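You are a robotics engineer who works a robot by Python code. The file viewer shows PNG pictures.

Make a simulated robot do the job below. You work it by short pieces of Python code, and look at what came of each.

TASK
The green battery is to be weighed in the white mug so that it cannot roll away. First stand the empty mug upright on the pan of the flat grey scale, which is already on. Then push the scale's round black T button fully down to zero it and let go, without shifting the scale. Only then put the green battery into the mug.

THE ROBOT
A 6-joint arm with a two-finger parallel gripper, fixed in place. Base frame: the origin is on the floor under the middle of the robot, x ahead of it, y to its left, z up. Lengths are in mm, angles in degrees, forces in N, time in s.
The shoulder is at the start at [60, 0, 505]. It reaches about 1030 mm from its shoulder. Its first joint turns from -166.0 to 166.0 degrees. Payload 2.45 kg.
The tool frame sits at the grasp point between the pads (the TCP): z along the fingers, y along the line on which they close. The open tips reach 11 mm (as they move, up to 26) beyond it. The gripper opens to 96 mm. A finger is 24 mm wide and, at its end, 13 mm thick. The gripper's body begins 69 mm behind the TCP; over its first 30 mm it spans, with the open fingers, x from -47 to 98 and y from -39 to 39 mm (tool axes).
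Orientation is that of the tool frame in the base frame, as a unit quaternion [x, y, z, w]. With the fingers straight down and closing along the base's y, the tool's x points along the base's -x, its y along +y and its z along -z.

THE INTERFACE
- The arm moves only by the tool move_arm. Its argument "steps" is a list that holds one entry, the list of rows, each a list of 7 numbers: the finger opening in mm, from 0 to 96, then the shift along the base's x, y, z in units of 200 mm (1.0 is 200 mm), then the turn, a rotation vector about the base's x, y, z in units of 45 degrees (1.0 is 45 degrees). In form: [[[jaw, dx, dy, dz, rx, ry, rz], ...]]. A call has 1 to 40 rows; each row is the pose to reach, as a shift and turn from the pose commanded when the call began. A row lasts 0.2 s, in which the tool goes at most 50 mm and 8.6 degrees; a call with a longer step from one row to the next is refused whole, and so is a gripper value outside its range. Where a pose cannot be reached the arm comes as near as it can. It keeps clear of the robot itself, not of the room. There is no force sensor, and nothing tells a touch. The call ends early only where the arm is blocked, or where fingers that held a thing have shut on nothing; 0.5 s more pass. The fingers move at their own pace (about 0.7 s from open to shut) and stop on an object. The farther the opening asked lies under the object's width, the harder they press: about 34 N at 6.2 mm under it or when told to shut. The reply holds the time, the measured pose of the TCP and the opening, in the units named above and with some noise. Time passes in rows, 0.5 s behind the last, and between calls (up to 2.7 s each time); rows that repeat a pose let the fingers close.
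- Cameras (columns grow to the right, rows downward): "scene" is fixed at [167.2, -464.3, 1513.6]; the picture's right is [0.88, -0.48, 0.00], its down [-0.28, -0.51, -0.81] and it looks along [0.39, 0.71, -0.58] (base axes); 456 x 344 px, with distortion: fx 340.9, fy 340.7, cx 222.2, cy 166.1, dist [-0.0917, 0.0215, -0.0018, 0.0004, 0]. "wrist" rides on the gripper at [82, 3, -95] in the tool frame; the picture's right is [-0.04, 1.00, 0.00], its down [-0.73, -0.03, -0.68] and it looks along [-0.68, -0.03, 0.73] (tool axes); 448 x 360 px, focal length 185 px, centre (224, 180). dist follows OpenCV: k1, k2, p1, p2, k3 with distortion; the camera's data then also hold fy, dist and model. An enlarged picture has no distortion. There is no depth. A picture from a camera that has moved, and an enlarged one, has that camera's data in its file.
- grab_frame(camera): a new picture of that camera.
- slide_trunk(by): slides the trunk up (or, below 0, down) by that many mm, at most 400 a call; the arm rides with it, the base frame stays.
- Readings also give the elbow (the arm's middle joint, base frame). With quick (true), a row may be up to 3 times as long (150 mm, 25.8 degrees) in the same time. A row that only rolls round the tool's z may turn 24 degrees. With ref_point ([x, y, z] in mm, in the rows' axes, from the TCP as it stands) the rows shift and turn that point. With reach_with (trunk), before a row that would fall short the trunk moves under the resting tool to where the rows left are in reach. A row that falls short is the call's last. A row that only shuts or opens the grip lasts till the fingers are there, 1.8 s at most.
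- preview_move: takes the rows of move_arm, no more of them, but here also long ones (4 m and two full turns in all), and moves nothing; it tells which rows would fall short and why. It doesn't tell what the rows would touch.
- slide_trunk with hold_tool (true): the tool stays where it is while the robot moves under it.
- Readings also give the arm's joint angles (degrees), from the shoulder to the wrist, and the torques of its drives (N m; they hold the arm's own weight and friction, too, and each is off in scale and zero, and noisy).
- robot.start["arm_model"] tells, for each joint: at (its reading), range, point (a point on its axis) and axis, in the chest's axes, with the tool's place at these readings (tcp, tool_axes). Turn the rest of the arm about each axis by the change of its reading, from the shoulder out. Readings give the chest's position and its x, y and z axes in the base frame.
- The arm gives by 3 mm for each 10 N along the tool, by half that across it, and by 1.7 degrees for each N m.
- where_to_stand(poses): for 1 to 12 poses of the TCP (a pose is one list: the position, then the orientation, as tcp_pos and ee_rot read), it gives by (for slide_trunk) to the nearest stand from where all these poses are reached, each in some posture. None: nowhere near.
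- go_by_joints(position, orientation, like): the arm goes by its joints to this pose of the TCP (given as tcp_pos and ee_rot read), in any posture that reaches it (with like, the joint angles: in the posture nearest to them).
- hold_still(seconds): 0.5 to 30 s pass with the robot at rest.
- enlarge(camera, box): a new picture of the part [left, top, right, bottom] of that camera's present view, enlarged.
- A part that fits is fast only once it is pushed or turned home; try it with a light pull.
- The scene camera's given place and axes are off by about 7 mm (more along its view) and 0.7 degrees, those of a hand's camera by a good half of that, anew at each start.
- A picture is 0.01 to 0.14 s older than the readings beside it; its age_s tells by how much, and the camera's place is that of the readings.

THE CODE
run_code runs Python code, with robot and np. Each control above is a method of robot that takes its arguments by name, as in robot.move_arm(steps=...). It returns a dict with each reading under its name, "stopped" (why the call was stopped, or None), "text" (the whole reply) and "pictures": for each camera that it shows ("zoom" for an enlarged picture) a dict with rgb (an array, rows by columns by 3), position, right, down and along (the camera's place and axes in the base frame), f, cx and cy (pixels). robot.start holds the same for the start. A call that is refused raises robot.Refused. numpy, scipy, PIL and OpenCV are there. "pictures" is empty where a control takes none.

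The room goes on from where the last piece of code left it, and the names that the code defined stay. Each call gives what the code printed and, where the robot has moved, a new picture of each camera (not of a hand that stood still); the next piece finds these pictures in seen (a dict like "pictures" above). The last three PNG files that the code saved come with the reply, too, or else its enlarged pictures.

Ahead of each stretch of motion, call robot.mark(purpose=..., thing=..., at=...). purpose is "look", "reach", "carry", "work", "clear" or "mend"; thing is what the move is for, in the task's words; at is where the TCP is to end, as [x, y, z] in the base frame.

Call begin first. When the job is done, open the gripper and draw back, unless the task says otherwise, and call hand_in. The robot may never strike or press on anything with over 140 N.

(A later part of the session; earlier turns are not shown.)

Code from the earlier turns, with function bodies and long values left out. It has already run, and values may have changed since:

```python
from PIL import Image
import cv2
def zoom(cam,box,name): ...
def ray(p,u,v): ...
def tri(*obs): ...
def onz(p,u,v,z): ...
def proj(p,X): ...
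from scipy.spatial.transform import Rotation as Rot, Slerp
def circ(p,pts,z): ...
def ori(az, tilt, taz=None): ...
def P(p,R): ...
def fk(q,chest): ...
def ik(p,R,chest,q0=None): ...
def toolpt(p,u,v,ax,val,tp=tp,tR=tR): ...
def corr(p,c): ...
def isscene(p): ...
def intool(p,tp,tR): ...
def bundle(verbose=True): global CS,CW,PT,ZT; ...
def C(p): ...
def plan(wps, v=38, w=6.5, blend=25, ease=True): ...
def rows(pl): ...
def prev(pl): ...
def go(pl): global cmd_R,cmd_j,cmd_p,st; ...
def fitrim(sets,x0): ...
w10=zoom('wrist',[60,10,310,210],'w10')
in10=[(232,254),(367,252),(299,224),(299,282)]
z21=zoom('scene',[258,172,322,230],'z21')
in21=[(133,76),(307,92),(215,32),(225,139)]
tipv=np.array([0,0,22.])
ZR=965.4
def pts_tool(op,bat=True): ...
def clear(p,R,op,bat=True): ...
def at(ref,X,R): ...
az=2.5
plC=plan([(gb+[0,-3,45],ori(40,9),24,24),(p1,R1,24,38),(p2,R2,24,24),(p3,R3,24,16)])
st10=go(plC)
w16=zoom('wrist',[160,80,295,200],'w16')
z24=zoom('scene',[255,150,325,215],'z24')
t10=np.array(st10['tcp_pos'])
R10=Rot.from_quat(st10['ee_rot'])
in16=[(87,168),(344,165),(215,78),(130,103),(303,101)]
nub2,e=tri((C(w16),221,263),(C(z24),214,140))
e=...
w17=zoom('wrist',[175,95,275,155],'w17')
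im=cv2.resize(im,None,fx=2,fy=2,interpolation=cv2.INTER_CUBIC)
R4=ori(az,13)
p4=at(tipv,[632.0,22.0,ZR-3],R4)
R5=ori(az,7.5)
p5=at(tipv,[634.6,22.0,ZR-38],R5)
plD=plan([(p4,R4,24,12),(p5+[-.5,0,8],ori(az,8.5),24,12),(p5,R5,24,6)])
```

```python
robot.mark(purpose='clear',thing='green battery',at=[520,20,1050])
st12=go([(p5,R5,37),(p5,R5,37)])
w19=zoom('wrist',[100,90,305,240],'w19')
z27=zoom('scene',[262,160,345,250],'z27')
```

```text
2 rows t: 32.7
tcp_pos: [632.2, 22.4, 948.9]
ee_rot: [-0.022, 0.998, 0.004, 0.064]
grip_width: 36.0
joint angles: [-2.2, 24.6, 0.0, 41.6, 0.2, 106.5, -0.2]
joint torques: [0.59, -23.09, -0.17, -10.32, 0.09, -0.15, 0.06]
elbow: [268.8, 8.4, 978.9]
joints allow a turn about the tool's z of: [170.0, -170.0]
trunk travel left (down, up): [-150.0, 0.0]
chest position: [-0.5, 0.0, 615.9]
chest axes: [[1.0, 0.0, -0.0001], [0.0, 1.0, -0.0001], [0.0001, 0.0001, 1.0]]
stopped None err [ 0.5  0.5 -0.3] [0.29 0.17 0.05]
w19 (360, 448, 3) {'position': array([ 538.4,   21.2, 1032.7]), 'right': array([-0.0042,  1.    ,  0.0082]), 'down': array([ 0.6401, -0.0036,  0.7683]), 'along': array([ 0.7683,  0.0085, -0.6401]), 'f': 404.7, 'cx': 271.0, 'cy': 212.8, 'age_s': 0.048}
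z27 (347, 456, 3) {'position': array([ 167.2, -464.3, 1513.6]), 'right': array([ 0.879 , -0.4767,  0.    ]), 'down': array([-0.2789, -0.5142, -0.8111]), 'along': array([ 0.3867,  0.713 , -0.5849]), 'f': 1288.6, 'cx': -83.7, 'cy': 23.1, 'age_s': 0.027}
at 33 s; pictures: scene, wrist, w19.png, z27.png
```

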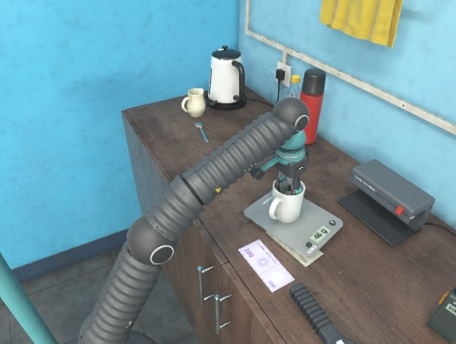

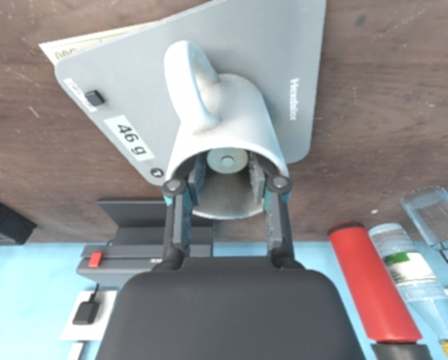

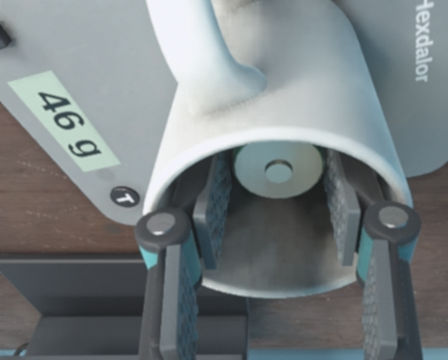

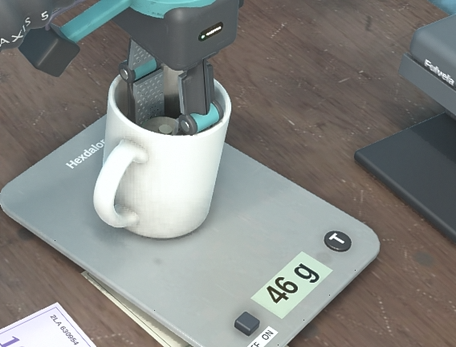

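```python
R6b=ori(az,19);p6b=at(tipv,[628,22,ZR+25],R6b)
pe=np.array([520,20,1050.]);Re=ori(az,18)
plE=plan([(p5+[-.5,0,8],ori(az,8.5),37,8),(p4,R4,37,14),(p6b,R6b,37,22),(p6b+[-25,0,18],ori(az,19),37,30),(pe,Re,96,34)])
print([(clear(p,R,j,False),round(j)) for p,R,j in plE])
prev(plE)
robot.mark(purpose='clear',thing='green battery',at=pe.tolist())
st13=go(plE)
z28=zoom('scene',[235,165,355,272],'z28')
w20=zoom('wrist',[130,90,300,226],'w20')
z29=zoom('scene',[268,170,310,205],'z29')
```

```text
[(np.float64(1.2), 37), (np.float64(1.6), 37), (np.float64(1.9), 37), (np.float64(2.3), 37), (np.float64(11.9), 37), (np.float64(29.6), 37), (np.float64(49.1), 48), (np.float64(69.9), 72), (np.float64(89.7), 90), (np.float64(96.9), 96)]
every row is in reach
10 rows t: 35.2
tcp_pos: [519.7, 20.9, 1050.1]
ee_rot: [-0.022, 0.988, 0.003, 0.155]
grip_width: 95.9
joint angles: [-2.6, 6.4, 0.0, 51.7, -0.1, 103.8, 0.2]
joint torques: [0.86, -13.68, -0.2, -9.87, 0.13, -0.34, -0.04]
elbow: [147.8, 2.5, 1023.9]
joints allow a turn about the tool's z of: [170.0, -170.0]
trunk travel left (down, up): [-150.0, 0.0]
chest position: [-0.5, 0.0, 615.9]
chest axes: [[1.0, 0.0, -0.0001], [0.0, 1.0, -0.0001], [0.0001, 0.0001, 1.0]]
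stopped None err [-0.3  0.9  0.1] [-0.06  0.17  0.04]
z28 (347, 456, 3) {'position': array([ 167.2, -464.3, 1513.6]), 'right': array([ 0.879 , -0.4767,  0.    ]), 'down': array([-0.2789, -0.5142, -0.8111]), 'along': array([ 0.3867,  0.713 , -0.5849]), 'f': 1077.9, 'cx': -7.2, 'cy': 3.3, 'age_s': 0.045}
w20 (360, 448, 3) {'position': array([ 409.9,   19.3, 1115. ]), 'right': array([-0.0053,  0.9999,  0.0112]), 'down': array([ 0.4877, -0.0071,  0.873 ]), 'along': array([ 0.873 ,  0.0101, -0.4877]), 'f': 488.0, 'cx': 247.7, 'cy': 238.0, 'age_s': 0.033}
z29 (347, 456, 3) {'position': array([ 167.2, -464.3, 1513.6]), 'right': array([ 0.879 , -0.4767,  0.    ]), 'down': array([-0.2789, -0.5142, -0.8111]), 'along': array([ 0.3867,  0.713 , -0.5849]), 'f': 3344.6, 'cx': -430.9, 'cy': -38.5, 'age_s': 0.045}
at 35 s; pictures: scene, wrist, z28.png, w20.png, z29.png
```

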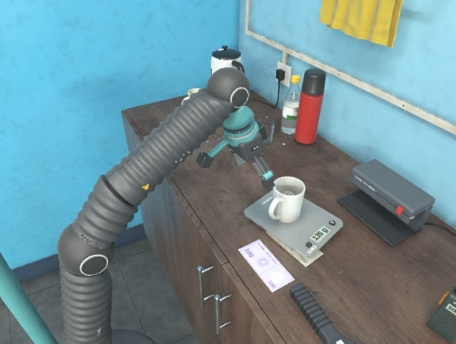

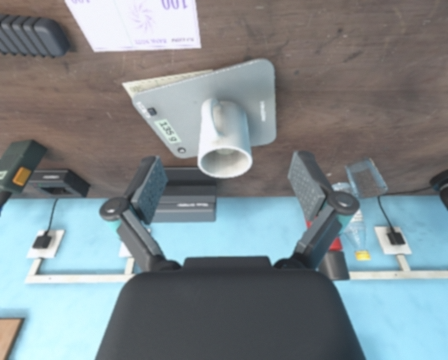

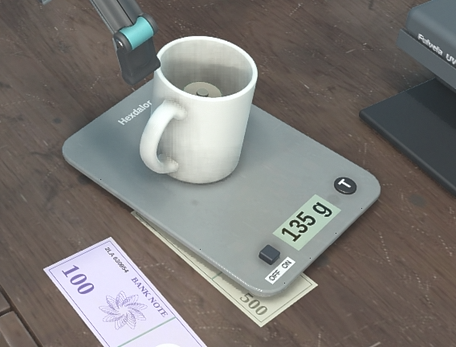

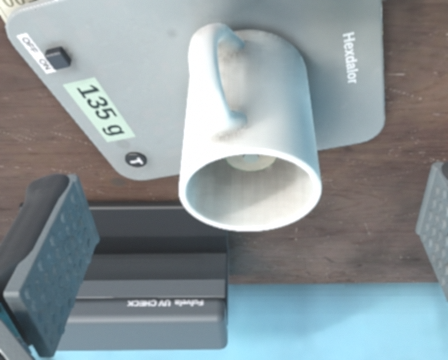

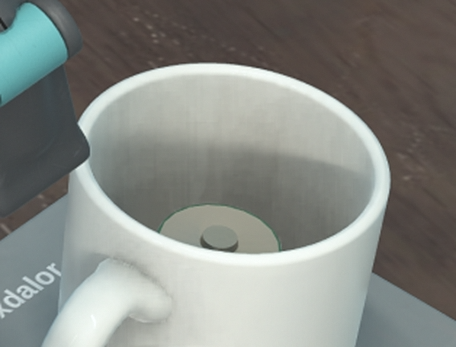

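Request:
hand_in()

```text
Handed in.
```

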